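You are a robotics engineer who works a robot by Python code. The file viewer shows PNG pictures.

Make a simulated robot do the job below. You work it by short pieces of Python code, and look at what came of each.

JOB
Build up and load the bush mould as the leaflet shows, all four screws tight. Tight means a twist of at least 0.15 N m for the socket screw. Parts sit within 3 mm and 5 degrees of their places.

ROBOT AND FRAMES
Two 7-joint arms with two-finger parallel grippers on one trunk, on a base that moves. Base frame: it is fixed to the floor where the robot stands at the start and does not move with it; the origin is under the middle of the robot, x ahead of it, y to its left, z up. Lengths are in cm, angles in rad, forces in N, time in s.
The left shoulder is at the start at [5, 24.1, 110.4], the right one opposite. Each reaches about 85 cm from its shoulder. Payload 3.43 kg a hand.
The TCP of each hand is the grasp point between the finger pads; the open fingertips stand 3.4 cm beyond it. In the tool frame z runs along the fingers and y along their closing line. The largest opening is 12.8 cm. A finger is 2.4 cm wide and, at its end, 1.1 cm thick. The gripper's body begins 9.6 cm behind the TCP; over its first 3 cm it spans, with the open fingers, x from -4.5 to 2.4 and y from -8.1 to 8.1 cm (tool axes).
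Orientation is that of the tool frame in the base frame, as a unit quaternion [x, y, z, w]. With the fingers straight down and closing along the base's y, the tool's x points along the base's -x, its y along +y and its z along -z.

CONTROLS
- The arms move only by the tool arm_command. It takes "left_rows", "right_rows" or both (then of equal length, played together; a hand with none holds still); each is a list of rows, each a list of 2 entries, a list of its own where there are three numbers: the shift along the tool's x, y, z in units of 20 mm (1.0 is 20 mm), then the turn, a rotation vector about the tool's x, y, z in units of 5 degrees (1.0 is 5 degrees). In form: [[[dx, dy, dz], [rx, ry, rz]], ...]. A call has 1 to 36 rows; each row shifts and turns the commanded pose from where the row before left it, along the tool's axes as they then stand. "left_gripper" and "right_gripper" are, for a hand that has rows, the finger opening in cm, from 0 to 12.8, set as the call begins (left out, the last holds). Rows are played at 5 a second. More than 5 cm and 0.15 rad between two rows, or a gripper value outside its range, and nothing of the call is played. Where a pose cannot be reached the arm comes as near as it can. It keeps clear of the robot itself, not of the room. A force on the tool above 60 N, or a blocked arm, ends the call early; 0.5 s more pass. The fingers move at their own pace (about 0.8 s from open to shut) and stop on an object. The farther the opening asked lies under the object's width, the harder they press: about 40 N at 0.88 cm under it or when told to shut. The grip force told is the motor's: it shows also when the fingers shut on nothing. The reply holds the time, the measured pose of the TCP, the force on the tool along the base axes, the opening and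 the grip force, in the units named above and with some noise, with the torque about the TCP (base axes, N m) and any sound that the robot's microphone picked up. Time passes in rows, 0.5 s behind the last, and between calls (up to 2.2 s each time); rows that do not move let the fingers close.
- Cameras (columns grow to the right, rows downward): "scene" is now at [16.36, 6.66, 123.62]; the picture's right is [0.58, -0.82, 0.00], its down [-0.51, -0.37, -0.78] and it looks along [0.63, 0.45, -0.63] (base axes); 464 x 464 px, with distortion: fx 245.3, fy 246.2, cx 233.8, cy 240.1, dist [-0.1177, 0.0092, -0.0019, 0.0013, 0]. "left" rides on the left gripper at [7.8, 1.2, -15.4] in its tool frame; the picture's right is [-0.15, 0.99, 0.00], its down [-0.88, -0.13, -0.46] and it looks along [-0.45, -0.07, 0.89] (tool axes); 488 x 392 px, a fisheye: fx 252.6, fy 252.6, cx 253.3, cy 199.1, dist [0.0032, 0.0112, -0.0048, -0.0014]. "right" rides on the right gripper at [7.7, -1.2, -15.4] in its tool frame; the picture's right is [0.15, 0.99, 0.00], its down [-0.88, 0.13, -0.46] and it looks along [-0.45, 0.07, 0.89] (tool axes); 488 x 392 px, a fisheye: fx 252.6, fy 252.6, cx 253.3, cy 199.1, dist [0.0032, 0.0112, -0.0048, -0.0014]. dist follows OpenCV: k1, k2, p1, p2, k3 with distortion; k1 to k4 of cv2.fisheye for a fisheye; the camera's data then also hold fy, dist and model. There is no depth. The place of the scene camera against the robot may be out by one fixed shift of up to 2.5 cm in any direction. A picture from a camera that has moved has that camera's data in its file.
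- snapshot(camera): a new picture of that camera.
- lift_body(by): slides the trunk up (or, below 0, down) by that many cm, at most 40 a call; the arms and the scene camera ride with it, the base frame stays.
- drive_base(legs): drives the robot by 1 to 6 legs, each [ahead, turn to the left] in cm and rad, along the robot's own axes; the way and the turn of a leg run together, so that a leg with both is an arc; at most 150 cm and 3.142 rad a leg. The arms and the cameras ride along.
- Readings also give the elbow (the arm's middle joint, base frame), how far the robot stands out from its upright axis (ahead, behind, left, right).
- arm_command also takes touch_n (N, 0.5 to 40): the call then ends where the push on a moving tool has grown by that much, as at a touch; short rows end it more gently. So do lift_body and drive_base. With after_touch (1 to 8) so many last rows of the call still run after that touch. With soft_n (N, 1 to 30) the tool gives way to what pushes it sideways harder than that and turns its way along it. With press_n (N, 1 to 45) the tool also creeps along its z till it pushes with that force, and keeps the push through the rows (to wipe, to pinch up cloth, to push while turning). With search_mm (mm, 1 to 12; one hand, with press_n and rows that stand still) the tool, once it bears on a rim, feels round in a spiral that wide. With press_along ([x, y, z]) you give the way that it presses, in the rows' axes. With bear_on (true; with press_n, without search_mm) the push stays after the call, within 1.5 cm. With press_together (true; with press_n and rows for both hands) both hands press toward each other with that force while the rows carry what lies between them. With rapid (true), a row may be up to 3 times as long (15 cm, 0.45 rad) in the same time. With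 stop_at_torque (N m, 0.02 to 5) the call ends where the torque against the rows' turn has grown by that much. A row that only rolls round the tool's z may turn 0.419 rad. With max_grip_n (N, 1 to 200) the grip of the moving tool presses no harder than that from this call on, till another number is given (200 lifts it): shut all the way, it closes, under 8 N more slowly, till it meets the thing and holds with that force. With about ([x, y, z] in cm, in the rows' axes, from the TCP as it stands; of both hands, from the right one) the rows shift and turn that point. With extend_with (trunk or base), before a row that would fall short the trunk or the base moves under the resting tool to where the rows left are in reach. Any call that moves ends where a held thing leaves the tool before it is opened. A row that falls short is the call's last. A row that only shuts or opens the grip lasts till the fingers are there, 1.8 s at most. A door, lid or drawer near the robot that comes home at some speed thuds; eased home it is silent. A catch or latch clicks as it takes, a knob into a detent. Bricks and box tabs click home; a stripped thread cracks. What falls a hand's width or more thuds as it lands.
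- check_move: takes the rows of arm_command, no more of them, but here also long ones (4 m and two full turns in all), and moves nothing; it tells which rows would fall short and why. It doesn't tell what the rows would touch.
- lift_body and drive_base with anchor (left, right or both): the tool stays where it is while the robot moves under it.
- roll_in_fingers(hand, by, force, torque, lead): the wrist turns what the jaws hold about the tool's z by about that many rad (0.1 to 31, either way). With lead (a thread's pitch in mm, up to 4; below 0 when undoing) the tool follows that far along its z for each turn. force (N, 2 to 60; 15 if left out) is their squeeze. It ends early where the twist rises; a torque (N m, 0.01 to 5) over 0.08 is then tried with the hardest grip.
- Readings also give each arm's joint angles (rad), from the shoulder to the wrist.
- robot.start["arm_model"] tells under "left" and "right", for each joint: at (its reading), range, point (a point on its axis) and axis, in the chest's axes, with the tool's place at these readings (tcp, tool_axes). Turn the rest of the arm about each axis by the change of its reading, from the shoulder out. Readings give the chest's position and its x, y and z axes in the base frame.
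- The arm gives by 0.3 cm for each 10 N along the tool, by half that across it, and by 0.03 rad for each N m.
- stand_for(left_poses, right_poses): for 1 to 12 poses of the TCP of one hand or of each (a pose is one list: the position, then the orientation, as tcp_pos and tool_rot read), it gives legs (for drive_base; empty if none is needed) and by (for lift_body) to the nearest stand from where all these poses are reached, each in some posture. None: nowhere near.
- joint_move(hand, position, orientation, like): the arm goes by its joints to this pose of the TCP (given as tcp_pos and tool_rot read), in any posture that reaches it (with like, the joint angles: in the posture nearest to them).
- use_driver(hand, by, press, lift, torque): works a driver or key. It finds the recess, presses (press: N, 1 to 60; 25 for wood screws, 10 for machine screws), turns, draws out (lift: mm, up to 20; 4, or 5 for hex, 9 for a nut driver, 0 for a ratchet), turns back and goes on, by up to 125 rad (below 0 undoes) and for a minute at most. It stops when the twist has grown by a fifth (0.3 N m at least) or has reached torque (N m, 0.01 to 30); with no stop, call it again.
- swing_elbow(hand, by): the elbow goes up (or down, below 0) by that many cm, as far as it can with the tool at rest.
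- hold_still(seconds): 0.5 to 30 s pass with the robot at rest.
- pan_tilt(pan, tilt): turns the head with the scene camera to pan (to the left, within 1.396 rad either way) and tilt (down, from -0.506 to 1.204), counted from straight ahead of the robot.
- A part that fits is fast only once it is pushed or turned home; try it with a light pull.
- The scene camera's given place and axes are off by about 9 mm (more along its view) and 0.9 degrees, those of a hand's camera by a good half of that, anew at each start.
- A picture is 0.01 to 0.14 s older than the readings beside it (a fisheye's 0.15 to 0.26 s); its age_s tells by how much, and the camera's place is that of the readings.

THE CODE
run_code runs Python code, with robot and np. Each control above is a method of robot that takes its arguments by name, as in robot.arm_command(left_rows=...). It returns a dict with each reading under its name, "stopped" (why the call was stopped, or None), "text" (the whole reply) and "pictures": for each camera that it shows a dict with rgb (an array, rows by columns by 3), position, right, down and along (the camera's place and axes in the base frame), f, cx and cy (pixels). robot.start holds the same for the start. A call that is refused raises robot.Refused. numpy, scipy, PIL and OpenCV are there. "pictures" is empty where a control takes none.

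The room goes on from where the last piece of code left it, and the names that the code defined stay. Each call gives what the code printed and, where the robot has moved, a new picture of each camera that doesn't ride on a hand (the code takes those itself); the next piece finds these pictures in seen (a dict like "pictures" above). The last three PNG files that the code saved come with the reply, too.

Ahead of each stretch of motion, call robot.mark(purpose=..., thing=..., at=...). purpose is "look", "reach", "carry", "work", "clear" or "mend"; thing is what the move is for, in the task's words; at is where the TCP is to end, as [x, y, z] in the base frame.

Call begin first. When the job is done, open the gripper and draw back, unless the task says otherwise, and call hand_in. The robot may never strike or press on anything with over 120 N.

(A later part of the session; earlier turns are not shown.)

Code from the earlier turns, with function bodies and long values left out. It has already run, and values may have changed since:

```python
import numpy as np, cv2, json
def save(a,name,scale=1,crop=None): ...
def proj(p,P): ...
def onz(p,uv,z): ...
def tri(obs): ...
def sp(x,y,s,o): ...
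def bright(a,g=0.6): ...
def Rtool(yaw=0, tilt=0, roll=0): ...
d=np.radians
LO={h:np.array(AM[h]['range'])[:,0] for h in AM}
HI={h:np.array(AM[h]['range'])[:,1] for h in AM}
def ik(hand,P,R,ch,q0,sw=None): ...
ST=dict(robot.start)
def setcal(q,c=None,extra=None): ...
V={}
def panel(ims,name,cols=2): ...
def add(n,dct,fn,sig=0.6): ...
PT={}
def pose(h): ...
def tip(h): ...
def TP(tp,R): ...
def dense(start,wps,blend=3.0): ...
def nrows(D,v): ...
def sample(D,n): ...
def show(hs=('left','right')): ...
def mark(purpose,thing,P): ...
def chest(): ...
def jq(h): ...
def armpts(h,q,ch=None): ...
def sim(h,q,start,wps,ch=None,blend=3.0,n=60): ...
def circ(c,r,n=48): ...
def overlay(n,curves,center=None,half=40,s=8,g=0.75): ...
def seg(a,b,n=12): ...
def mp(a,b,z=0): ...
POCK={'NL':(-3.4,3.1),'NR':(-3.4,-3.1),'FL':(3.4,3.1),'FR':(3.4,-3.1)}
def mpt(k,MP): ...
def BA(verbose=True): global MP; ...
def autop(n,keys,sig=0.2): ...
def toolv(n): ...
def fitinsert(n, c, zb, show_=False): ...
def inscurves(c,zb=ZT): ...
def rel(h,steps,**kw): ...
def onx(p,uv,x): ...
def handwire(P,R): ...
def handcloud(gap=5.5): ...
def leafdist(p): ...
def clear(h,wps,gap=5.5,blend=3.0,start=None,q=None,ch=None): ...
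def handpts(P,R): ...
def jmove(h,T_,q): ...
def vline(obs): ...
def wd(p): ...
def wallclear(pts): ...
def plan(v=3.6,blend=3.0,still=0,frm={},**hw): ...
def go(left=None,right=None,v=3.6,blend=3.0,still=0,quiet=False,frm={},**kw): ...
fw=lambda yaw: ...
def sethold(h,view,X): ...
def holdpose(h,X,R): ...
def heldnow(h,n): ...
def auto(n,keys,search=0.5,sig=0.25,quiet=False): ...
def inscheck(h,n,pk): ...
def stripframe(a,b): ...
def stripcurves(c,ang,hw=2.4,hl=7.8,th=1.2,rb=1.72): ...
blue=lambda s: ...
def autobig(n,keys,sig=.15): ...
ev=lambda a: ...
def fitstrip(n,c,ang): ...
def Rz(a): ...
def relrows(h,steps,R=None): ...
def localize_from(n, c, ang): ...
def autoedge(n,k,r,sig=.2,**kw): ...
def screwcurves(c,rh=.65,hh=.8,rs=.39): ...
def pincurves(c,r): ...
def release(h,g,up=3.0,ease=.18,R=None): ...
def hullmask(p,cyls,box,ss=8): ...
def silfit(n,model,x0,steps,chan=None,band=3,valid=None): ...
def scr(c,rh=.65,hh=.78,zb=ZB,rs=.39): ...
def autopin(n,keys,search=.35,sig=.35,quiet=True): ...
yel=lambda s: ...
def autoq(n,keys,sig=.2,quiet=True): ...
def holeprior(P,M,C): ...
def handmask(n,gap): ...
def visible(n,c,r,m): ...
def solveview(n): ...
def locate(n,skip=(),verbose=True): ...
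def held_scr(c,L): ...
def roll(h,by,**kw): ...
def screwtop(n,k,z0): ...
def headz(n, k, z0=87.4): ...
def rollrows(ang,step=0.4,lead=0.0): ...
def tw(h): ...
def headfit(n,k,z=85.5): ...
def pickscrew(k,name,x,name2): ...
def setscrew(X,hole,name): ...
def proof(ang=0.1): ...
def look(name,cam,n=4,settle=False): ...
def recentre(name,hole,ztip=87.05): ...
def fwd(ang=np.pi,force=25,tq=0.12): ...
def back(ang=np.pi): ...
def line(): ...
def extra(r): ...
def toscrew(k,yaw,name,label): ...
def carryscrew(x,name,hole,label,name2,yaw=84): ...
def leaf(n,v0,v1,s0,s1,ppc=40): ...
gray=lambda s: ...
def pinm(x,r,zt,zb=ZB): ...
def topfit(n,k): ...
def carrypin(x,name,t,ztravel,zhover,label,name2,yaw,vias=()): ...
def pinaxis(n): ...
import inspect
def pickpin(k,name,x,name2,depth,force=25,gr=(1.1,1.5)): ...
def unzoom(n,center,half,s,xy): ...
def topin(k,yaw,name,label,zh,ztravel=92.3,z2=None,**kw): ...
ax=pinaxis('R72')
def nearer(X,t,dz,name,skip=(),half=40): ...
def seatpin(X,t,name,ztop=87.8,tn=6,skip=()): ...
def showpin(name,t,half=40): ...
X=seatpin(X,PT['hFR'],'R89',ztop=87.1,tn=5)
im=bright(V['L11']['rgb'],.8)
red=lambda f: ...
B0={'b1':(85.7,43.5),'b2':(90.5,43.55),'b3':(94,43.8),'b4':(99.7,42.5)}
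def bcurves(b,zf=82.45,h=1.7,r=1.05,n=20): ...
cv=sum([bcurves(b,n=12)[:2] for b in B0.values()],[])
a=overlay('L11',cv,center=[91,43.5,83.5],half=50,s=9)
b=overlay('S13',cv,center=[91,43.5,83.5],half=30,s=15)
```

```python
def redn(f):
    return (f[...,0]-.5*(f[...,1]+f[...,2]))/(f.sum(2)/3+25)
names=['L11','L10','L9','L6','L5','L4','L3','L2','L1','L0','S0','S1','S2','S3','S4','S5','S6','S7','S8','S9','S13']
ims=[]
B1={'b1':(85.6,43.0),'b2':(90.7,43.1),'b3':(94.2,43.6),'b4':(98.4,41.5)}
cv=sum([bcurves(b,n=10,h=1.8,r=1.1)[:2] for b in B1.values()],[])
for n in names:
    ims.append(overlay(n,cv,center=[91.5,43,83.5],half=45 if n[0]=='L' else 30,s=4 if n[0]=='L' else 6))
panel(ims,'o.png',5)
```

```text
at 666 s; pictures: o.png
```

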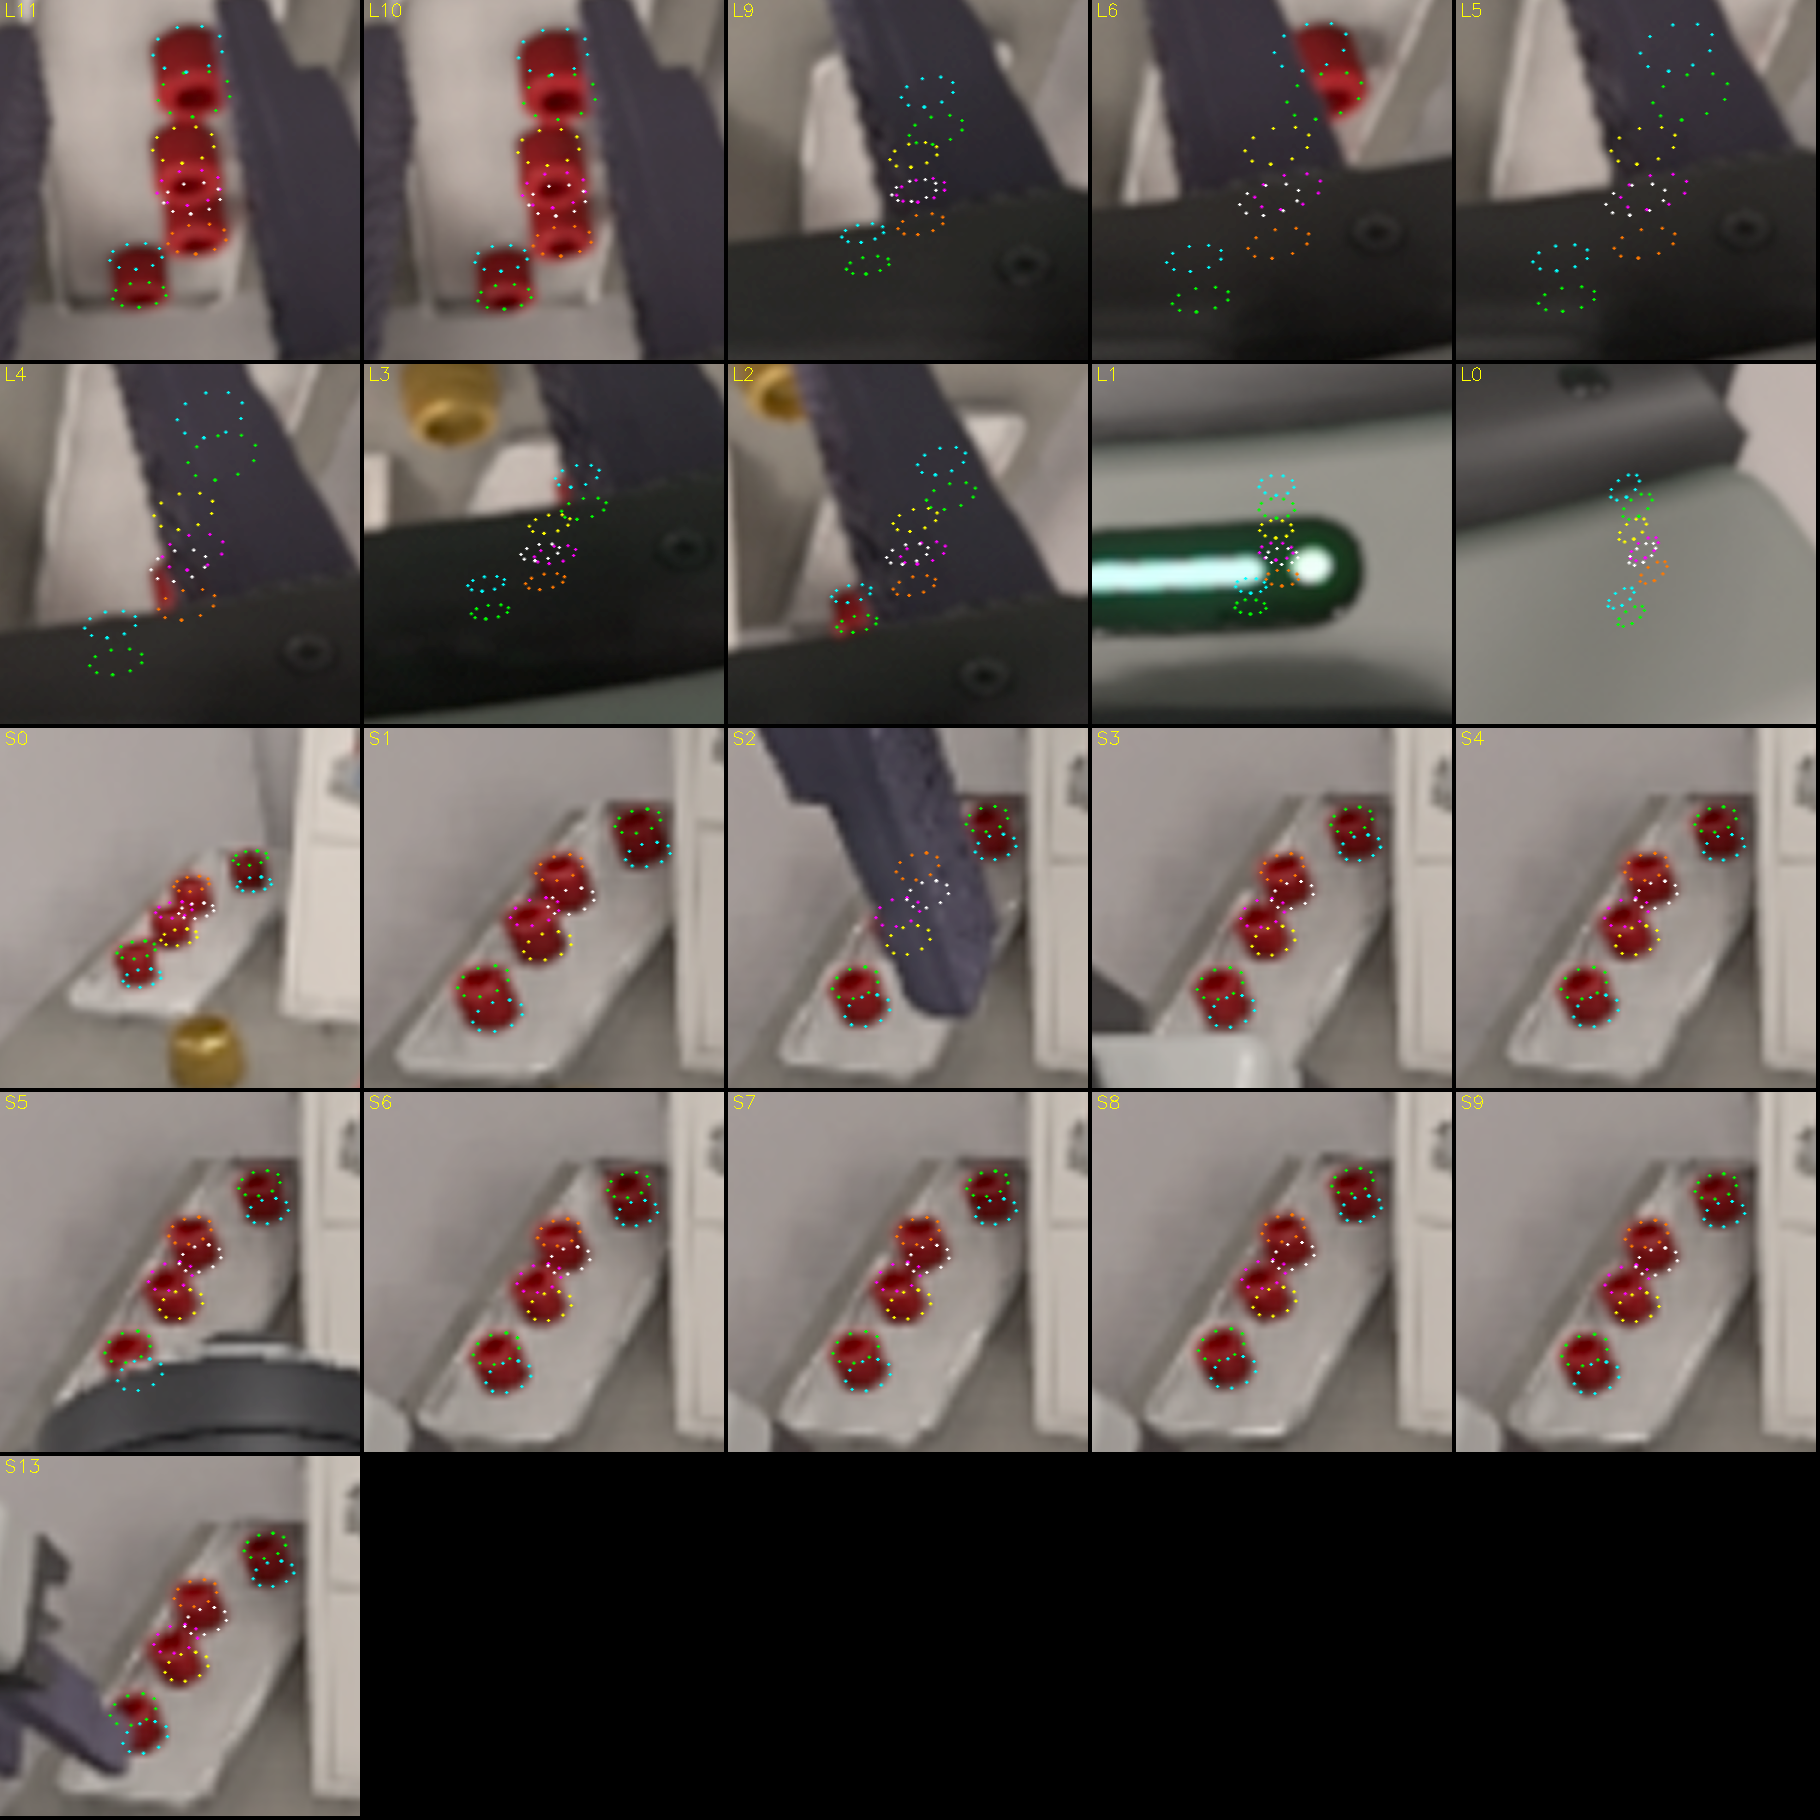

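```python
ZF=82.45
def model4(x): return [([x[2*i],x[2*i+1],ZF],[x[2*i],x[2*i+1],ZF+x[9]],x[8]) for i in range(4)]
x0=np.r_[np.array(list(B1.values())).ravel(),1.1,1.8]
for n in ['L11','L10','S1','S4','S6','S7','S8','S9']:
    for ch,nm in ((lambda f:f[...,1],'g'),(red,'red')):
        valid=(handmask(n,3.57)==0) if n[0]=='L' else None
        try: print(n,nm,silfit(n,model4,x0,[.05]*8+[.02,.03],chan=ch,valid=valid))
        except Exception as e: print(n,e)
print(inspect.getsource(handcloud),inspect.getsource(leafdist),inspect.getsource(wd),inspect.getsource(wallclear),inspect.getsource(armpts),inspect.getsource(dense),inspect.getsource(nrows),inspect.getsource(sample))
print(LO['left'],HI['left'])
```

```text
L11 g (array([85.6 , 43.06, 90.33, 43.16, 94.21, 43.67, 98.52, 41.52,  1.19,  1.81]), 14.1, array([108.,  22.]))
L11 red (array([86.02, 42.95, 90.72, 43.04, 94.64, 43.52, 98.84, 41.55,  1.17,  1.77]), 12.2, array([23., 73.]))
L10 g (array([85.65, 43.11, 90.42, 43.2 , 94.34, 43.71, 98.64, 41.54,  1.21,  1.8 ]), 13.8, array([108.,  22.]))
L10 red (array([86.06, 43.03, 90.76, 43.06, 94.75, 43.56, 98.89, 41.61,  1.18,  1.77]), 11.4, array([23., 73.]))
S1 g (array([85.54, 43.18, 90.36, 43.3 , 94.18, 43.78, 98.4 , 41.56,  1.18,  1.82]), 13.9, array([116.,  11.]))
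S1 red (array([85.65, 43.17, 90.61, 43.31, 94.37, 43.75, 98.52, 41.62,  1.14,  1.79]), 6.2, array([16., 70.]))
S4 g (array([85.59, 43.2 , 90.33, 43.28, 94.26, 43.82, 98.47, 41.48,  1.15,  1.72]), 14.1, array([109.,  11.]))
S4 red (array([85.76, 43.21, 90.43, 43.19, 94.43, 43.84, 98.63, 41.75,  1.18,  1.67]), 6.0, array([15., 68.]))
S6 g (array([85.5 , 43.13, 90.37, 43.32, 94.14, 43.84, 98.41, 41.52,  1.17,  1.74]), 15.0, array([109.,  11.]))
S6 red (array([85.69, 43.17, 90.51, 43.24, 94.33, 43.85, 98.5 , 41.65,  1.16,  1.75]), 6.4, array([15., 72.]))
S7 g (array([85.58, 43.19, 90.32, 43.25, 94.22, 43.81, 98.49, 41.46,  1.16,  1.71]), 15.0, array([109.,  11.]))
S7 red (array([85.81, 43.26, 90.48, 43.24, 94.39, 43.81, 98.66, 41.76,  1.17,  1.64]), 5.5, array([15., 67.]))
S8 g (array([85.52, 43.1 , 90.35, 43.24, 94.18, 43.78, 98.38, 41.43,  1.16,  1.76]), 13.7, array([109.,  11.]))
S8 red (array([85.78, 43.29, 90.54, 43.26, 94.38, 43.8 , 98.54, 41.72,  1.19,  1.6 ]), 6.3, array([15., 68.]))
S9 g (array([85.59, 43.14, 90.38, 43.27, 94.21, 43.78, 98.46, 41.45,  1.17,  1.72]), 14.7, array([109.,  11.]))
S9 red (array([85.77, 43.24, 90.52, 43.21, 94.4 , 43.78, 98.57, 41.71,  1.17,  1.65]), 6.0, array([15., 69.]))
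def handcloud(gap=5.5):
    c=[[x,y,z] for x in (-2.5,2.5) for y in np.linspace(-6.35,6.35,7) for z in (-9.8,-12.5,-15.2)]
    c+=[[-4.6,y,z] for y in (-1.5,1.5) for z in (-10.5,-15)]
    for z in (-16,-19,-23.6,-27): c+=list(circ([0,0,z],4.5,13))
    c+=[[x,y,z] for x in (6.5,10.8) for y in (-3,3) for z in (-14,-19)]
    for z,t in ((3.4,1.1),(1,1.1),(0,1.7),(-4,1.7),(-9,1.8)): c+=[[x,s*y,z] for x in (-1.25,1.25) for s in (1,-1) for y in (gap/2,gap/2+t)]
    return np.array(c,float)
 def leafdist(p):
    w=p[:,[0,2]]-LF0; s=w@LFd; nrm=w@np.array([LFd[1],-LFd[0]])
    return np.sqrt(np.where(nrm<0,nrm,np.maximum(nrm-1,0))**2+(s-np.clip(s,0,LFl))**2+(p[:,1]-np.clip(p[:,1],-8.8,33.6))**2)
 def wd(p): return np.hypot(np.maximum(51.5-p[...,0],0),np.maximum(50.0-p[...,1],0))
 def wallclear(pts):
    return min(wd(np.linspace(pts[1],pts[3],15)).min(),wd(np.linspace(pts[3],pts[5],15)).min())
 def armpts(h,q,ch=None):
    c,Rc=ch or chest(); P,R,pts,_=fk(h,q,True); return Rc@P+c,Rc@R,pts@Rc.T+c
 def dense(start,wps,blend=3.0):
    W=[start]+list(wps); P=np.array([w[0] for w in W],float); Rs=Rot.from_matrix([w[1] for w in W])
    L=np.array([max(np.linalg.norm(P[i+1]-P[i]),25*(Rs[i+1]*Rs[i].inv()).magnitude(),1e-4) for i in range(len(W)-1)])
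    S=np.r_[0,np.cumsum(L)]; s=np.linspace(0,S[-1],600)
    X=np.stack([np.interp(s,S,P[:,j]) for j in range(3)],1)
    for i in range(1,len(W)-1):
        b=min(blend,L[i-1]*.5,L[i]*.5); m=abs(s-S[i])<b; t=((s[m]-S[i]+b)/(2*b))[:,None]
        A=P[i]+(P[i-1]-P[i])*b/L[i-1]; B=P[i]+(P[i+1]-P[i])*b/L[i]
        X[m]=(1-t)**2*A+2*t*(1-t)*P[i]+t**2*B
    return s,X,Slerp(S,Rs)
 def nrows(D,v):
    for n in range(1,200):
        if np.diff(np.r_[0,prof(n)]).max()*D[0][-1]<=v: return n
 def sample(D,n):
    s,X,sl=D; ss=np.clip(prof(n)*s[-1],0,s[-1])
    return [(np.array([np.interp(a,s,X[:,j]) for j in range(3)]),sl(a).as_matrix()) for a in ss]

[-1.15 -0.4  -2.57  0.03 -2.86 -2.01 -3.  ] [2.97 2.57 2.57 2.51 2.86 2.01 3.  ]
at 666 s; pictures: none, as the robot has not moved
```

```python
BR,BH=1.18,1.79
BL={'b1':np.array([85.6,43.1,ZF+BH]),'b2':np.array([90.35,43.2,ZF+BH]),'b3':np.array([94.2,43.7,ZF+BH]),'b4':np.array([98.5,41.5,ZF+BH])}
def gp(top,yaw,tilt,depth=1.1,back=.25):
    R=Rtool(d(yaw),d(tilt)); f=np.array([np.cos(d(yaw)),np.sin(d(yaw)),0])
    return TP(np.array(top)-back*f-[0,0,depth]-1.2*R[:,0],R)
P_,R_,pts=armpts('left',jq('left')); print(pts, P_, pose('left')[0])
sh=pts[1]
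hc=handcloud(3.5)
for k,b in BL.items():
    print(k)
    for tilt in (10,15,20,25,30,35,40,45,50):
        best=None
        for yaw in range(-10,31,2):
            P,R=gp(b,yaw,tilt); p=P+hc@R.T; c=min(leafdist(p).min(),wd(p).min()); w=P-23.6*R[:,2]
            if best is None or c>best[0]: best=(c,yaw,w)
        c,yaw,w=best
        print('  tilt',tilt,'yaw',yaw,'clear %.1f'%c,'reach',[round(float(np.linalg.norm(w-(sh+[a*.985,a*.174,dz]))),1) for a,dz in ((0,0),(0,-5),(0,-10),(3,-5),(6,0),(6,-5))])
# tray rim
a=overlay('L11',[circ([83,42,83],.1,3)],center=[88,42,83],half=55,s=8,g=1)
b=overlay('S1',[circ([83,42,83],.1,3)],center=[90,42,83],half=36,s=12,g=1.3)
panel([a,b],'o.png')
```

```text
[[ 24.76  19.14 120.25]
 [ 23.64  25.48 120.25]
 [ 27.78  30.15 113.35]
 [ 39.21  40.91  98.23]
 [ 48.27  40.88 101.97]
 [ 65.36  38.71 112.9 ]
 [ 67.93  39.08 108.05]] [76.38 40.3  92.09] [76.45 40.43 92.04]
b1
  tilt 10 yaw 30 clear 0.8 reach [61.7, 61.0, 60.8, 58.0, 55.8, 55.1]
  tilt 15 yaw 30 clear 1.4 reach [59.5, 58.8, 58.5, 55.8, 53.6, 52.9]
  tilt 20 yaw 30 clear 2.0 reach [57.5, 56.7, 56.4, 53.7, 51.6, 50.8]
  tilt 25 yaw 30 clear 2.6 reach [55.6, 54.7, 54.3, 51.7, 49.7, 48.8]
  tilt 30 yaw 30 clear 3.2 reach [53.8, 52.8, 52.3, 49.9, 48.0, 46.9]
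  tilt 35 yaw 30 clear 3.6 reach [52.2, 51.1, 50.4, 48.2, 46.5, 45.2]
  tilt 40 yaw 26 clear 3.6 reach [50.6, 49.3, 48.4, 46.3, 44.9, 43.4]
  tilt 45 yaw 24 clear 3.7 reach [49.3, 47.8, 46.7, 44.9, 43.7, 42.0]
  tilt 50 yaw 30 clear 3.8 reach [48.9, 47.2, 46.0, 44.4, 43.4, 41.5]
b2
  tilt 10 yaw 30 clear 0.7 reach [66.2, 65.6, 65.4, 62.6, 60.3, 59.7]
  tilt 15 yaw 30 clear 1.3 reach [64.1, 63.4, 63.2, 60.5, 58.2, 57.5]
  tilt 20 yaw 30 clear 1.9 reach [62.0, 61.3, 61.0, 58.3, 56.2, 55.4]
  tilt 25 yaw 30 clear 2.4 reach [60.1, 59.3, 58.9, 56.3, 54.3, 53.4]
  tilt 30 yaw 26 clear 2.6 reach [58.1, 57.2, 56.7, 54.2, 52.3, 51.3]
  tilt 35 yaw 24 clear 2.8 reach [56.4, 55.3, 54.7, 52.3, 50.6, 49.4]
  tilt 40 yaw 22 clear 3.1 reach [54.8, 53.6, 52.8, 50.6, 49.1, 47.7]
  tilt 45 yaw 22 clear 3.5 reach [53.6, 52.2, 51.2, 49.3, 47.9, 46.4]
  tilt 50 yaw 22 clear 3.7 reach [52.6, 51.0, 49.9, 48.1, 47.0, 45.3]
b3
  tilt 10 yaw 30 clear 0.2 reach [70.0, 69.5, 69.3, 66.5, 64.1, 63.5]
  tilt 15 yaw 30 clear 0.8 reach [67.9, 67.3, 67.0, 64.3, 62.0, 61.3]
  tilt 20 yaw 28 clear 1.3 reach [65.8, 65.1, 64.8, 62.1, 59.9, 59.1]
  tilt 25 yaw 24 clear 1.4 reach [63.6, 62.9, 62.5, 59.9, 57.8, 56.9]
  tilt 30 yaw 20 clear 1.6 reach [61.7, 60.8, 60.3, 57.8, 55.8, 54.9]
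  tilt 35 yaw 18 clear 1.7 reach [59.9, 58.9, 58.3, 55.9, 54.1, 53.0]
  tilt 40 yaw 18 clear 2.0 reach [58.4, 57.2, 56.5, 54.3, 52.6, 51.4]
  tilt 45 yaw 16 clear 2.1 reach [57.0, 55.7, 54.9, 52.8, 51.4, 49.9]
  tilt 50 yaw 16 clear 2.4 reach [56.0, 54.5, 53.5, 51.6, 50.4, 48.7]
b4
  tilt 10 yaw -4 clear 1.8 reach [73.7, 73.1, 73.0, 70.2, 67.8, 67.2]
  tilt 15 yaw -2 clear 1.8 reach [71.5, 70.9, 70.7, 67.9, 65.6, 64.9]
  tilt 20 yaw -2 clear 1.7 reach [69.4, 68.8, 68.5, 65.8, 63.5, 62.8]
  tilt 25 yaw -2 clear 1.8 reach [67.5, 66.7, 66.4, 63.8, 61.6, 60.8]
  tilt 30 yaw -2 clear 1.7 reach [65.6, 64.8, 64.4, 61.9, 59.8, 58.9]
  tilt 35 yaw -2 clear 1.7 reach [64.0, 63.0, 62.5, 60.1, 58.2, 57.1]
  tilt 40 yaw -2 clear 1.7 reach [62.5, 61.4, 60.8, 58.5, 56.7, 55.6]
  tilt 45 yaw -2 clear 1.7 reach [61.2, 60.0, 59.2, 57.1, 55.6, 54.2]
  tilt 50 yaw -2 clear 1.6 reach [60.2, 58.9, 57.9, 56.0, 54.6, 53.1]
at 666 s; pictures: o.png
```

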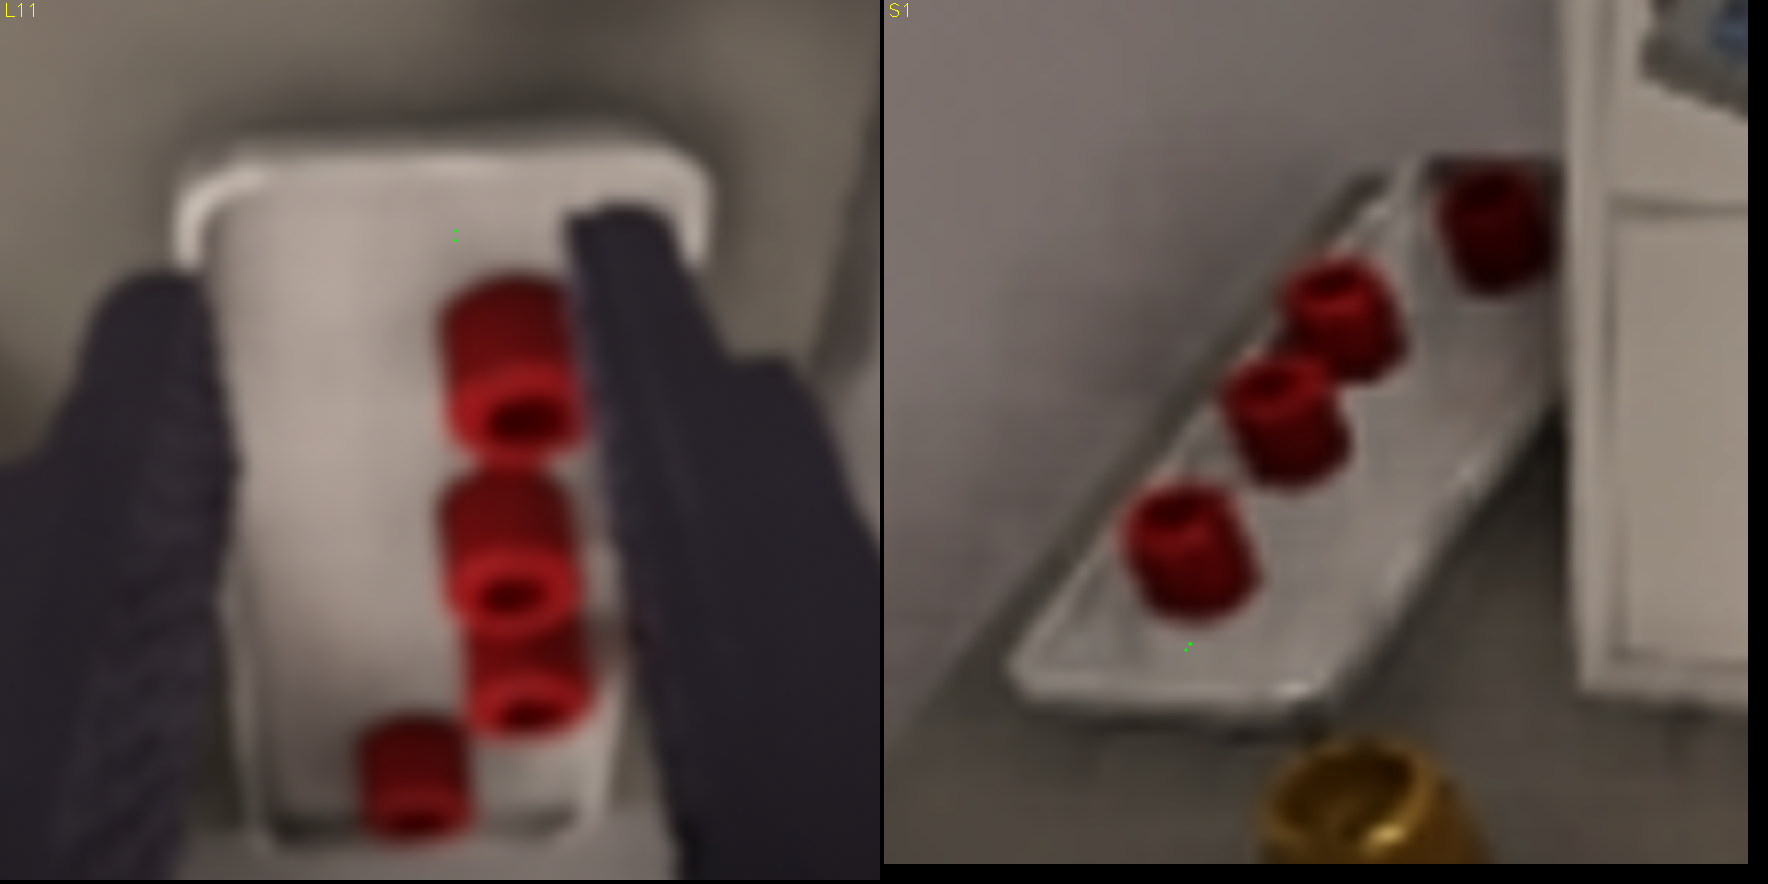

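```python
for nm,pa,pb in (('nearR',(205,190),(431,688)),('nearL',(692,178),(136,680)),('farL',(590,832),(526,160))):
    ua=unzoom('L11',[88,42,83],55,8,pa); ub=unzoom('S1',[90,42,83],36,12,pb)
    print(nm,tri([(V['L11'],ua),(V['S1'],ub)]), onz(V['L11'],ua,83.0), onz(V['L11'],ua,83.5))
def trayc(z,u0,u1,v0,v1): return np.concatenate([seg([u0,v0,z],[u1,v0,z],14),seg([u0,v1,z],[u1,v1,z],14),seg([u0,v0,z],[u0,v1,z],6),seg([u1,v0,z],[u1,v1,z],6)])
ims=[]
for n in ['L11','L9','L2','L3','L4','L6']:
    ims.append(overlay(n,[trayc(83.0,80.8,101,37.8,45.8)],center=[85,42,83],half=60,s=5,g=1))
panel(ims,'o.png',3)
```

```text
nearR (array([81.91, 38.49, 83.03]), [array([-0. ,  0.7]), array([-0.1,  0.3])]) [[81.83 38.5  83.  ]] [[81.33 38.53 83.5 ]]
nearL (array([81.77, 45.32, 83.02]), [array([ 0.1, -1.5]), array([ 0.1, -0.7])]) [[82.02 45.34 83.  ]] [[81.52 45.2  83.5 ]]
farL (array([101.54,  45.46,  83.32]), [array([-0.1, -0.3]), array([-0. , -0.2])]) [[102.31  45.58  83.  ]] [[101.3   45.43  83.5 ]]
at 666 s; pictures: o.png
```

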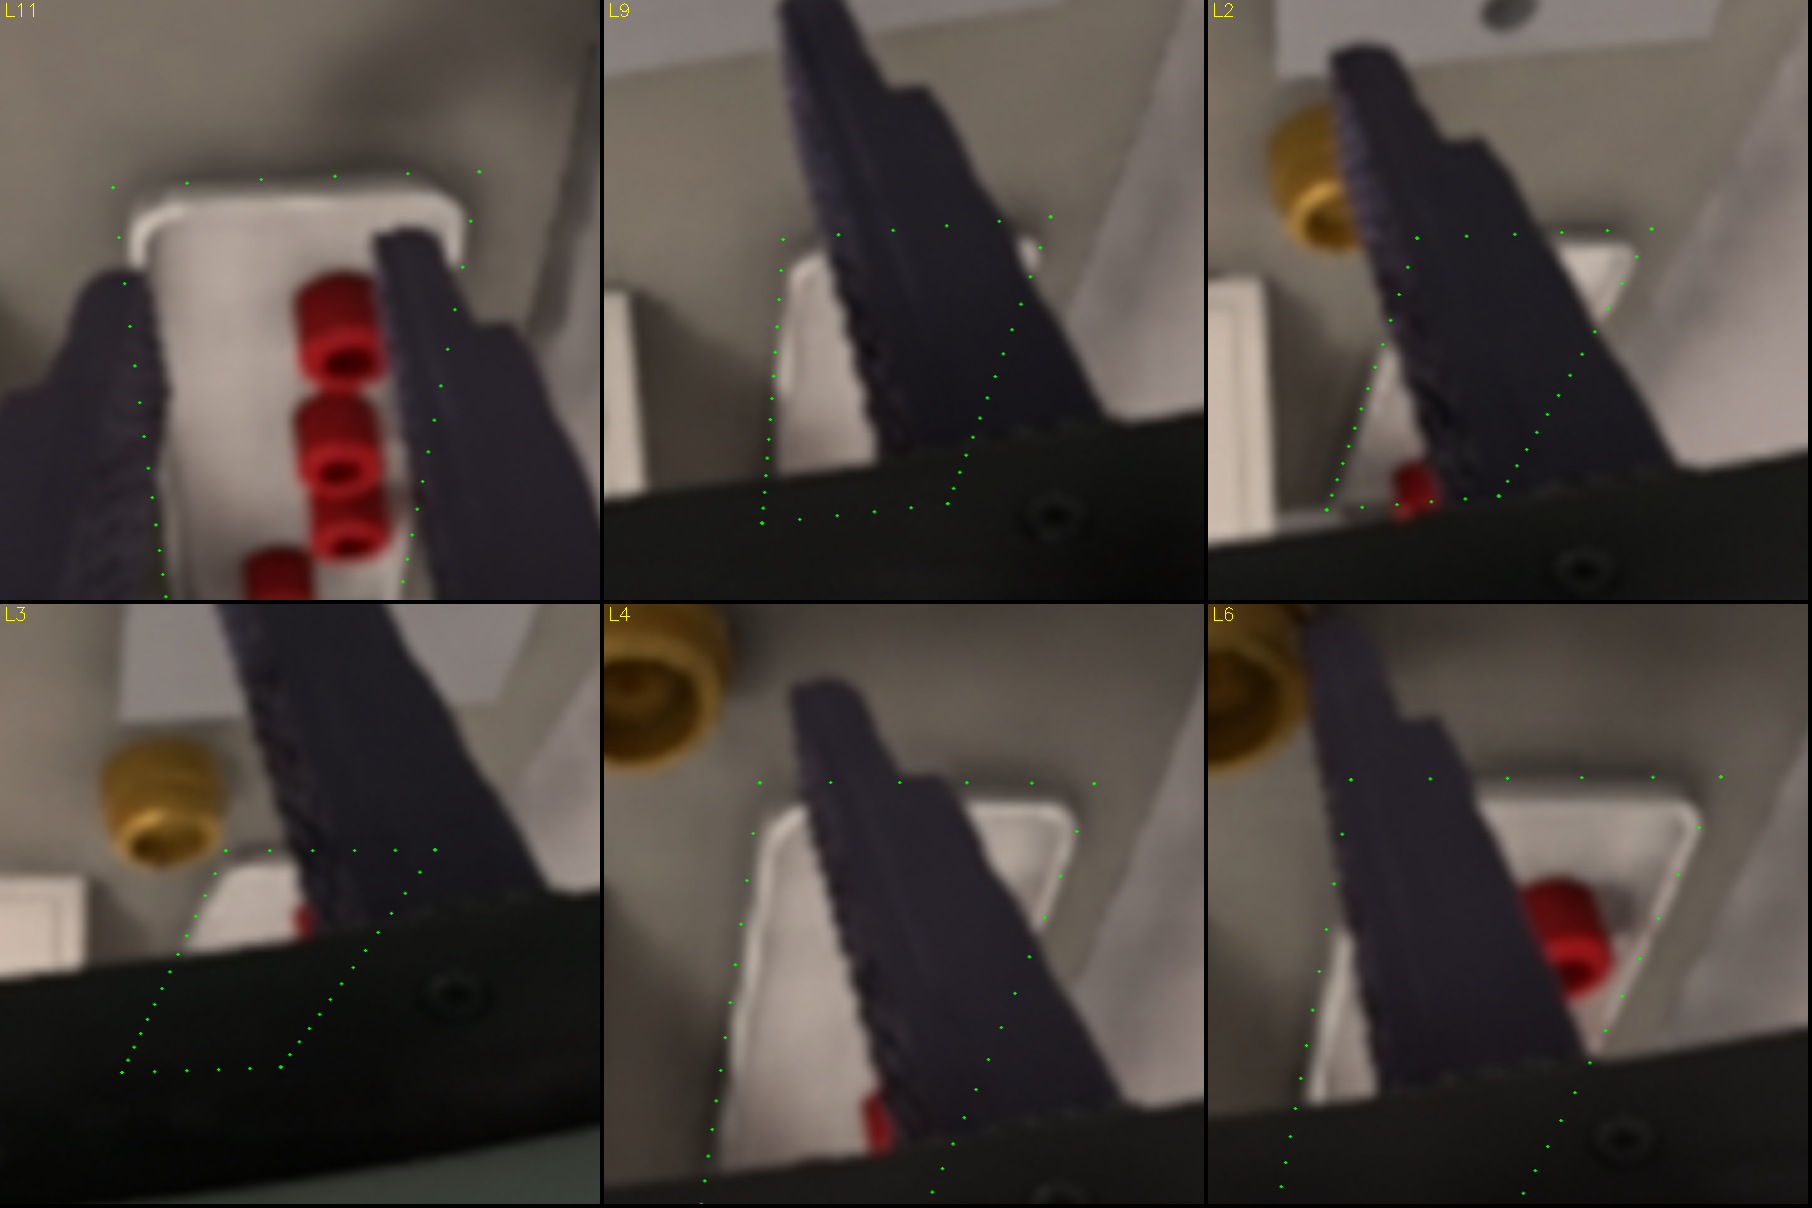

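```python
print({k:v for k,v in ST.items() if 'stand' in k or 'out' in k})
def trip(b,yaw,tilt,pk,yaw2,q0,start,ch=None,verbose=True):
    G=gp(b,yaw,tilt,.95); pre=(G[0]-2.0*G[1][:,2],G[1]); f=np.array([np.cos(d(yaw)),np.sin(d(yaw)),0])
    w1=[(pre[0]+[0,0,1.5]-1*f,G[1]),pre,G]
    q=clear('left',w1,3.5,start=start,q=q0,ch=ch)
    c=PT['C'+pk]
    w2=[gp(b+[0,0,3.5],yaw,tilt,.95),gp([min(b[0]-6,79),41,91],yaw*.7,tilt,.95),gp([c[0]+1.5,c[1]+1.5,93.6],yaw2,tilt,.95),gp(c+[0,0,3],yaw2,tilt,.95),gp(c,yaw2,tilt,.95)]
    q2=clear('left',w2,2.4,start=G,q=q,ch=ch)
    pts=armpts('left',q2,ch)[2]; print('   wrist-shoulder %.1f'%np.linalg.norm(pts[5]-pts[1]))
    return q2,w2[-1]
for yaw2 in (-50,-65,-80):
    print('yaw2',yaw2)
    q2,e=trip(BL['b1'],14,23,'NL',yaw2,jq('left'),pose('left'))
    q2,e=trip(BL['b1'],14,23,'NR',yaw2,jq('left'),pose('left'))
```

```text
{'stands out': [62.3, 28.0, 43.1, 36.7], "left joints allow a turn about the tool's z of": [3.665, -3.142], "right joints allow a turn about the tool's z of": [2.443, -3.665], 'right hand out of reach, approached as far as the arm can': 'row 1'}
yaw2 -50
left leaflet 5.8 wall 1.2 arm axis to wall 9.3 ikerr 0.00 q [ 0.91  0.28 -0.33  0.96  0.38 -1.41  0.17] elbow [ 46.74  37.65 103.41] low elbow 98.3
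left leaflet 6.3 wall 1.2 arm axis to wall 9.2 ikerr 0.00 q [ 0.4   0.49 -0.76  2.4   0.74 -1.8   0.14] elbow [33.44 40.74 95.02] low elbow 95.2
   wrist-shoulder 25.8
left leaflet 5.8 wall 1.2 arm axis to wall 9.3 ikerr 0.00 q [ 0.91  0.28 -0.33  0.96  0.38 -1.41  0.17] elbow [ 46.74  37.65 103.41] low elbow 98.3
left leaflet 6.3 wall 1.2 arm axis to wall 9.2 ikerr 0.00 q [ 0.54  0.35 -0.99  2.33  0.66 -1.81  0.31] elbow [37.97 37.11 95.26] low elbow 95.5
   wrist-shoulder 27.9
yaw2 -65
left leaflet 5.8 wall 1.2 arm axis to wall 9.3 ikerr 0.00 q [ 0.91  0.28 -0.33  0.96  0.38 -1.41  0.17] elbow [ 46.74  37.65 103.41] low elbow 98.3
left leaflet 6.3 wall 1.2 arm axis to wall 9.2 ikerr 0.00 q [ 0.4   0.47 -0.68  2.34  0.87 -1.81 -0.17] elbow [33.5  40.41 94.85] low elbow 95.0
   wrist-shoulder 27.6
left leaflet 5.8 wall 1.2 arm axis to wall 9.3 ikerr 0.00 q [ 0.91  0.28 -0.33  0.96  0.38 -1.41  0.17] elbow [ 46.74  37.65 103.41] low elbow 98.3
left leaflet 6.3 wall 1.2 arm axis to wall 9.2 ikerr 0.00 q [ 0.5   0.33 -0.88  2.28  0.77 -1.81 -0.02] elbow [37.27 36.71 94.69] low elbow 94.9
   wrist-shoulder 29.2
yaw2 -80
left leaflet 5.8 wall 1.2 arm axis to wall 9.3 ikerr 0.00 q [ 0.91  0.28 -0.33  0.96  0.38 -1.41  0.17] elbow [ 46.74  37.65 103.41] low elbow 98.3
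left leaflet 6.3 wall 1.2 arm axis to wall 9.2 ikerr 0.00 q [ 0.44  0.47 -0.66  2.26  1.   -1.83 -0.43] elbow [34.61 40.45 95.33] low elbow 95.5
   wrist-shoulder 29.7
left leaflet 5.8 wall 1.2 arm axis to wall 9.3 ikerr 0.00 q [ 0.91  0.28 -0.33  0.96  0.38 -1.41  0.17] elbow [ 46.74  37.65 103.41] low elbow 98.3
left leaflet 6.3 wall 1.2 arm axis to wall 9.2 ikerr 0.00 q [ 0.52  0.32 -0.83  2.21  0.9  -1.83 -0.3 ] elbow [37.84 36.52 94.92] low elbow 95.2
   wrist-shoulder 31.1
at 666 s; pictures: none, as the robot has not moved
```

```python
T=V['RT']; setcal(T)
V['tmp']=dict(V['R89']); m=handmask('tmp',2.3); del V['tmp']
m=cv2.dilate(m,np.ones((9,9),np.uint8))
def vis(P,R,pts):
    uv=proj(T,(pts-P)@R); H,W=m.shape
    ok=(uv[:,0]>6)&(uv[:,0]<W-6)&(uv[:,1]>6)&(uv[:,1]<H-6)
    return ok&(m[np.clip(uv[:,1],0,H-1).astype(int),np.clip(uv[:,0],0,W-1).astype(int)]==0)
near=np.concatenate([circ(PT['C'+k]+[0,0,z],1.7,8) for k in ('NL','NR') for z in (-.8,3)]+[circ(PT['q'+k],1.7,8) for k in ('FL','FR')])
far=np.concatenate([circ(PT['C'+k]+[-5.9,-1.0,z],1.7,8) for k in ('FL','FR') for z in (-.8,3)]+[circ(PT['q'+k]+[-5.9,-1,0],1.7,8) for k in ('NL','NR')])
res=[]; hc2=handcloud(2.3)
for u in range(44,70,2):
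  for v in range(-12,-1,2):
    for z in (86,89,92):
      for yaw in (20,35,50,62,75,90,105,120):
        for tilt in (0,10,20):
            P,R=TP([u,v,z],Rtool(d(yaw),d(tilt)))
            if not vis(P,R,near).all() or not vis(P,R,far).all(): continue
            C=P+R@T['position']; 
            # guide pin must not hide the pockets
            hid=min(np.linalg.norm(np.cross(g-C,(PT['C'+k]+o-C)/np.linalg.norm(PT['C'+k]+o-C))) for k,o in (('NL',[0,0,0]),('NR',[0,0,0])) for g in seg(PT['gR'],PT['G2'],5))
            p=P+hc2@R.T; cg=np.linalg.norm(p-PT['G2'],axis=1).min()
            res.append((np.linalg.norm(C-PT['CNL']),u,v,z,yaw,tilt,hid,cg,p[:,1].max()))
res.sort()
for r in [r for r in res if r[7]>4 and r[6]>2.2][:30]: print(np.round(r,1))
```

```text
[26.2 64.  -2.  86.  35.   0.   4.   4.4  4.6]
[26.4 64.  -2.  89.  20.  10.   5.   4.9  4. ]
[27.1 64.  -2.  89.  20.   0.   4.9  5.2  4.8]
[27.4 66.  -2.  89.  20.   0.   4.7  7.2  4.8]
[27.7 64.  -2.  92.  20.  20.   5.4  5.4  3.2]
[28.  64.  -2.  89.  35.  20.   4.3  4.   2. ]
[28.  66.  -2.  86.  50.   0.   3.4  6.1  4. ]
[28.2 64.  -2.  89.  35.  10.   4.3  4.5  3.3]
[28.3 64.  -2.  89.  35.   0.   4.5  4.9  4.6]
[28.4 64.  -4.  89.  20.   0.   4.6  5.6  2.8]
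[28.4 66.  -2.  86.  50.  10.   2.8  5.9  2.2]
[28.6 64.  -2.  92.  20.  10.   5.3  5.4  4. ]
[28.7 66.  -2.  89.  35.   0.   4.3  6.8  4.6]
[28.7 66.  -2.  92.  20.  10.   5.   7.4  4. ]
[29.2 64.  -4.  92.  20.  20.   5.1  5.8  1.2]
[29.3 68.  -2.  89.  35.   0.   4.1  8.7  4.6]
[29.3 64.  -2.  92.  20.   0.   5.3  5.5  4.8]
[29.4 62.  -6.  89.  20.  10.   4.7  4.9  0. ]
[29.4 62.  -4.  92.  20.  20.   5.4  4.1  1.2]
[29.4 60.  -6.  89.  20.  20.   5.4  4.3 -0.8]
[29.5 62.  -6.  86.  35.  10.   3.9  4.9 -0.7]
[29.5 60.  -6.  89.  20.  10.   5.1  4.3  0. ]
[29.6 60.  -6.  89.  20.   0.   4.9  4.3  0.8]
[29.6 62.  -6.  89.  20.   0.   4.6  5.1  0.8]
[29.6 64.  -4.  89.  35.  20.   4.1  4.8 -0. ]
[29.7 66.  -2.  92.  20.   0.   5.1  7.4  4.8]
[29.7 64.  -4.  89.  35.  10.   4.1  5.1  1.3]
[29.7 64.  -4.  89.  35.   0.   4.2  5.5  2.6]
[29.8 64.  -6.  89.  20.   0.   4.2  6.5  0.8]
[29.9 64.  -2.  92.  35.  20.   4.6  5.1  2. ]
at 666 s; pictures: none, as the robot has not moved
```

```python
PK=TP([63,-9,91],Rtool(d(40),d(8)))
print(vis(*PK,near).all(),vis(*PK,far).all(),(PK[0]+hc2@PK[1].T)[:,1].max())
GA={'b1':(22,23),'b2':(22,31)}
def prepose(k,back=2.2):
    G=gp(BL[k],*GA[k],.95); return (G[0]-back*G[1][:,2],G[1])
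pre=prepose('b1')
wl=[(pre[0]+[-1.5,-.4,2.0],pre[1]),pre]
clear('left',wl,3.6)
mark('clear','core pin',PK[0])
release('right',2.3,up=2.0,ease=.15)
t0=tip('right')
wr=[TP([t0[0]+.3,t0[1],92.2],pose('right')[1]),TP([63,-3,92],Rtool(d(48),d(5))),PK]
clear('right',wr,2.3)
mark('reach','red blank',gp(BL['b1'],*GA['b1'],.95)[0])
go(left=wl,right=wr,v=2.8,blend=2.5)
look('L12','left',6,settle=True); look('R90','right',6); locate('R90'); locate('L12')
a=overlay('L12',bcurves(BL['b1'],h=BH,r=BR,n=14)+bcurves(BL['b2'],h=BH,r=BR,n=14),center=BL['b1'],half=50,s=7)
b=overlay('R90',[circ(PT['C'+k],.5,10) for k in POCK],center=[57,9.3,87],half=50,s=7)
panel([a,b,bright(V['L12']['rgb'],.8),bright(V['R90']['rgb'],.8)],'o.png')
```

```text
True True -3.7251431067201883
left leaflet 5.6 wall 2.1 arm axis to wall 10.0 ikerr 0.00 q [ 0.91  0.27 -0.32  1.05  0.3  -1.5   0.33] elbow [ 46.74  37.3  103.17] low elbow 98.3
right leaflet 19.8 wall 38.9 arm axis to wall 44.3 ikerr 0.00 q [ 1.36  0.9  -1.43  2.24  1.35 -1.53  0.81] elbow [ 56.18 -41.19 116.17] low elbow 114.7
left tip [85.6  43.13 85.96] ypr [21.95 22.96  0.18] F [-0.32  0.02 -0.1 ] M [ 0.01  0.01 -0.03] gap 3.57 grip 0.1 elbow [ 46.59  37.1  103.4 ] q [ 0.9   0.27 -0.32  1.06  0.3  -1.51  0.33]
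right tip [62.96 -8.84 91.23] ypr [39.85  8.01 -0.25] F [-0.28 -0.43  0.2 ] M [0.01 0.01 0.02] gap 2.35 grip 0.0 elbow [ 56.47 -40.76 116.12] q [ 1.36  0.9  -1.43  2.25  1.35 -1.55  0.82]
t 669.3 chest [ 22.93   0.86 120.26] stopped None
R90 marks ['lidN', 'qNL', 'qNR', 'qFL', 'qFR'] rms 0.07 extra [0.02 0.06 0.03] tip [62.98 -8.6  90.98] ypr [39.82  7.83 -0.26]
L12 marks None rms -1.00 extra [0. 0. 0.] tip [85.61 43.11 85.9 ] ypr [21.82 23.04  0.06]
at 670 s; pictures: scene, o.png
```

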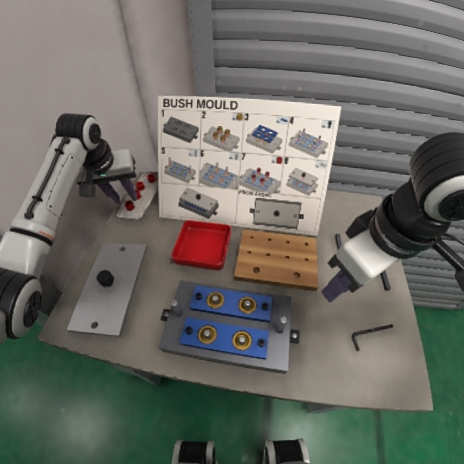

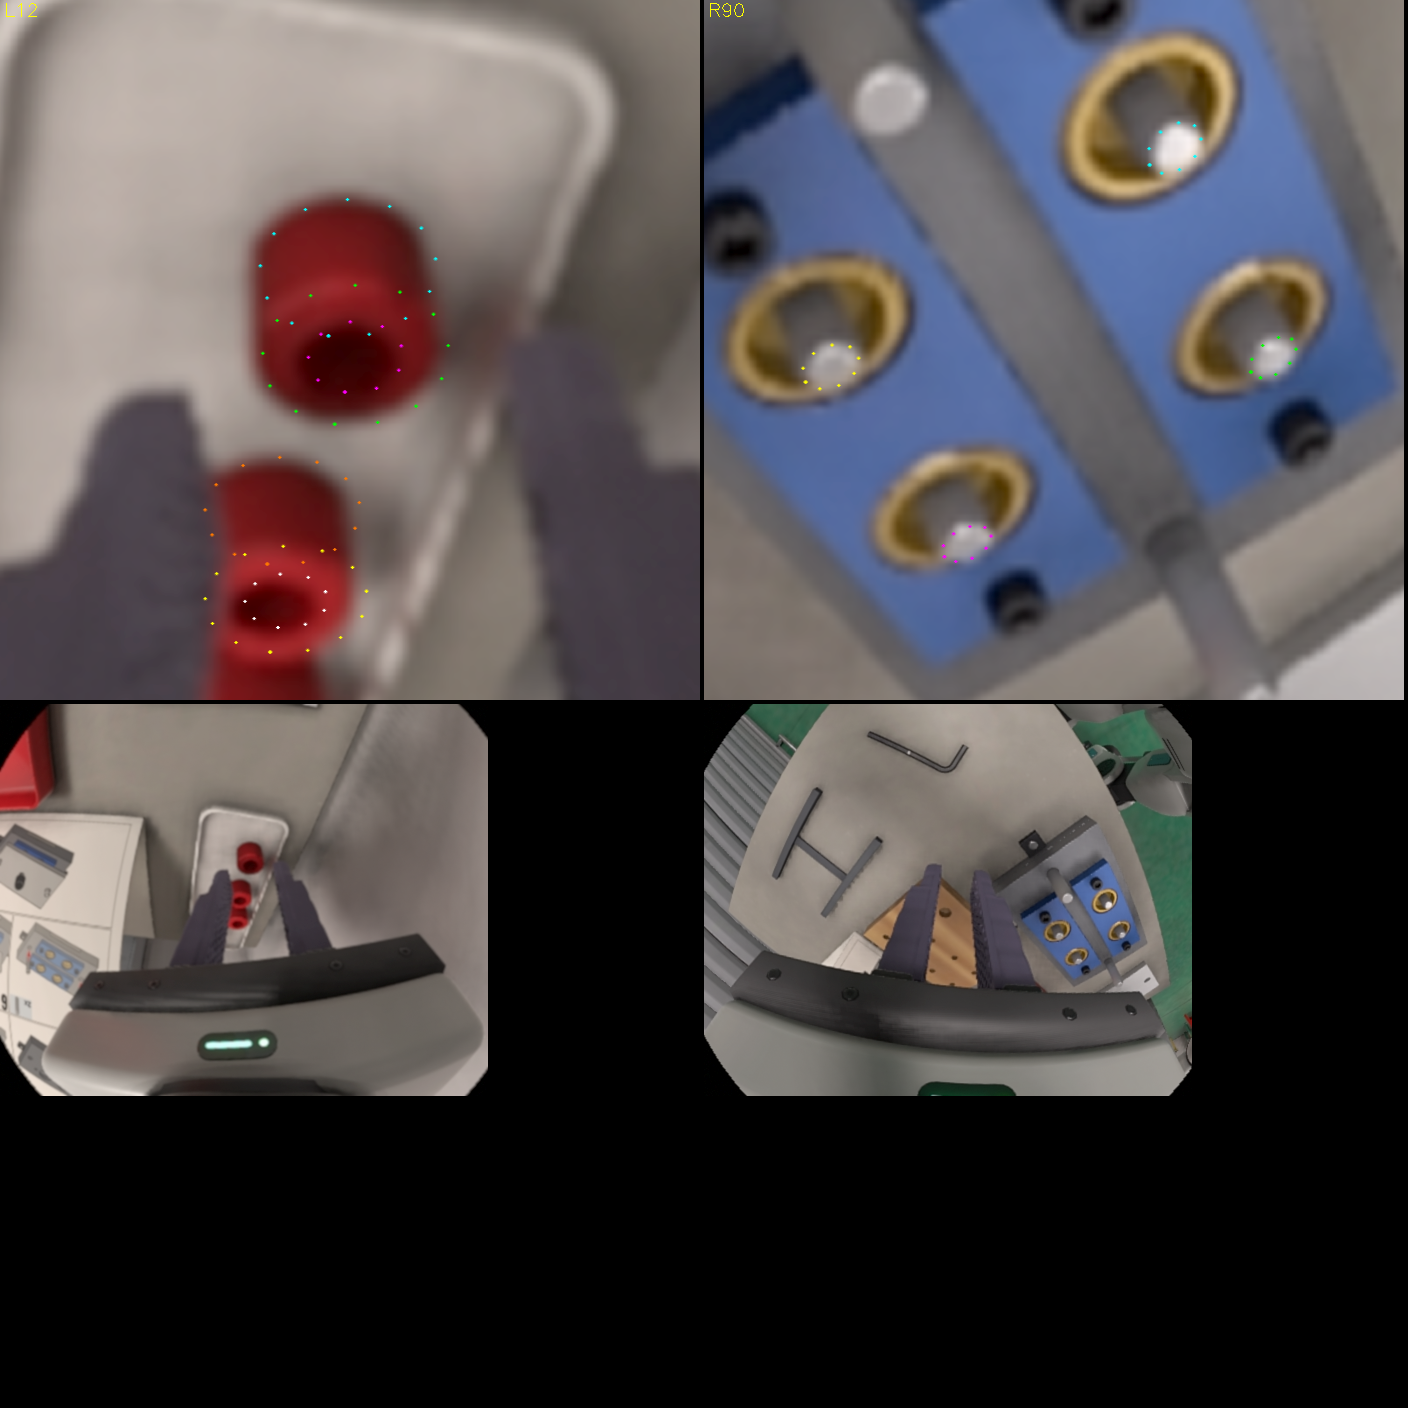

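```python
grn=lambda f:f[...,1]
def fitblank(n,top,free=False,ch=grn,r=None,gap=None,others=()):
    r=r or BR; valid=handmask(n,V[n]['gap'])==0
    if free: mod=lambda x:[([x[0],x[1],top[2]-BH],[x[0],x[1],top[2]-BH+x[3]],x[2])]; x0=[top[0],top[1],r,BH]; st=[.03,.03,.015,.02]
    else: mod=lambda x:[([x[0],x[1],top[2]-BH],[x[0],x[1],top[2]],r)]; x0=top[:2]; st=[.03,.03]
    H,W=valid.shape
    for o in others:
        mm=hullmask(V[n],[(o-[0,0,BH],o,BR+.15)],[0,0,W,H],ss=2)>.3; valid&=~mm
    return silfit(n,mod,x0,st,chan=ch,valid=valid)
print(fitblank('L12',BL['b1'],True),fitblank('L12',BL['b1'],True,red),fitblank('L12',BL['b1']))
x=fitblank('L12',BL['b1'])[0]; b=np.r_[x,BL['b1'][2]]
G=gp(b,*GA['b1'],.95); P,R=toolv('L12'); dx=G[0]-P; print(dx)
rel('left',[dx*a for a in (.15,.25,.25,.2,.1,.05)],touch_n=3)
look('L13','left',6,settle=True)
x=fitblank('L13',b); print(x,fitblank('L13',b,True)); b=np.r_[x[0],b[2]]; print('left over',gp(b,*GA['b1'],.95)[0]-toolv('L13')[0])
a=overlay('L13',bcurves(b,h=BH,r=BR,n=14),center=b,half=50,s=7)
panel([a],'o.png',1)
```

```text
(array([85.6 , 42.98,  1.21,  1.7 ]), 11.7, array([98., 17.])) (array([85.63, 43.01,  1.18,  1.63]), 7.0, array([21., 58.])) (array([85.56, 42.96]), 11.7, array([97., 16.]))
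[ 0.75  0.16 -2.14]
left tip [86.34 43.22 83.69] ypr [21.82 22.92  0.1 ] F [ 0.45  0.04 -0.3 ] M [0.01 0.02 0.02] gap 3.57 grip 0.1 elbow [ 46.95  36.91 103.18] q [ 0.91  0.25 -0.33  0.97  0.29 -1.43  0.32]
t 671.4 chest [ 22.94   0.87 120.26] stopped None
(array([85.57, 42.94]), 13.9, array([68., 12.])) (array([85.65, 42.98,  1.25,  1.57]), 12.4, array([68., 14.]))
left over [-0.08 -0.02  0.05]
at 672 s; pictures: scene, o.png
```

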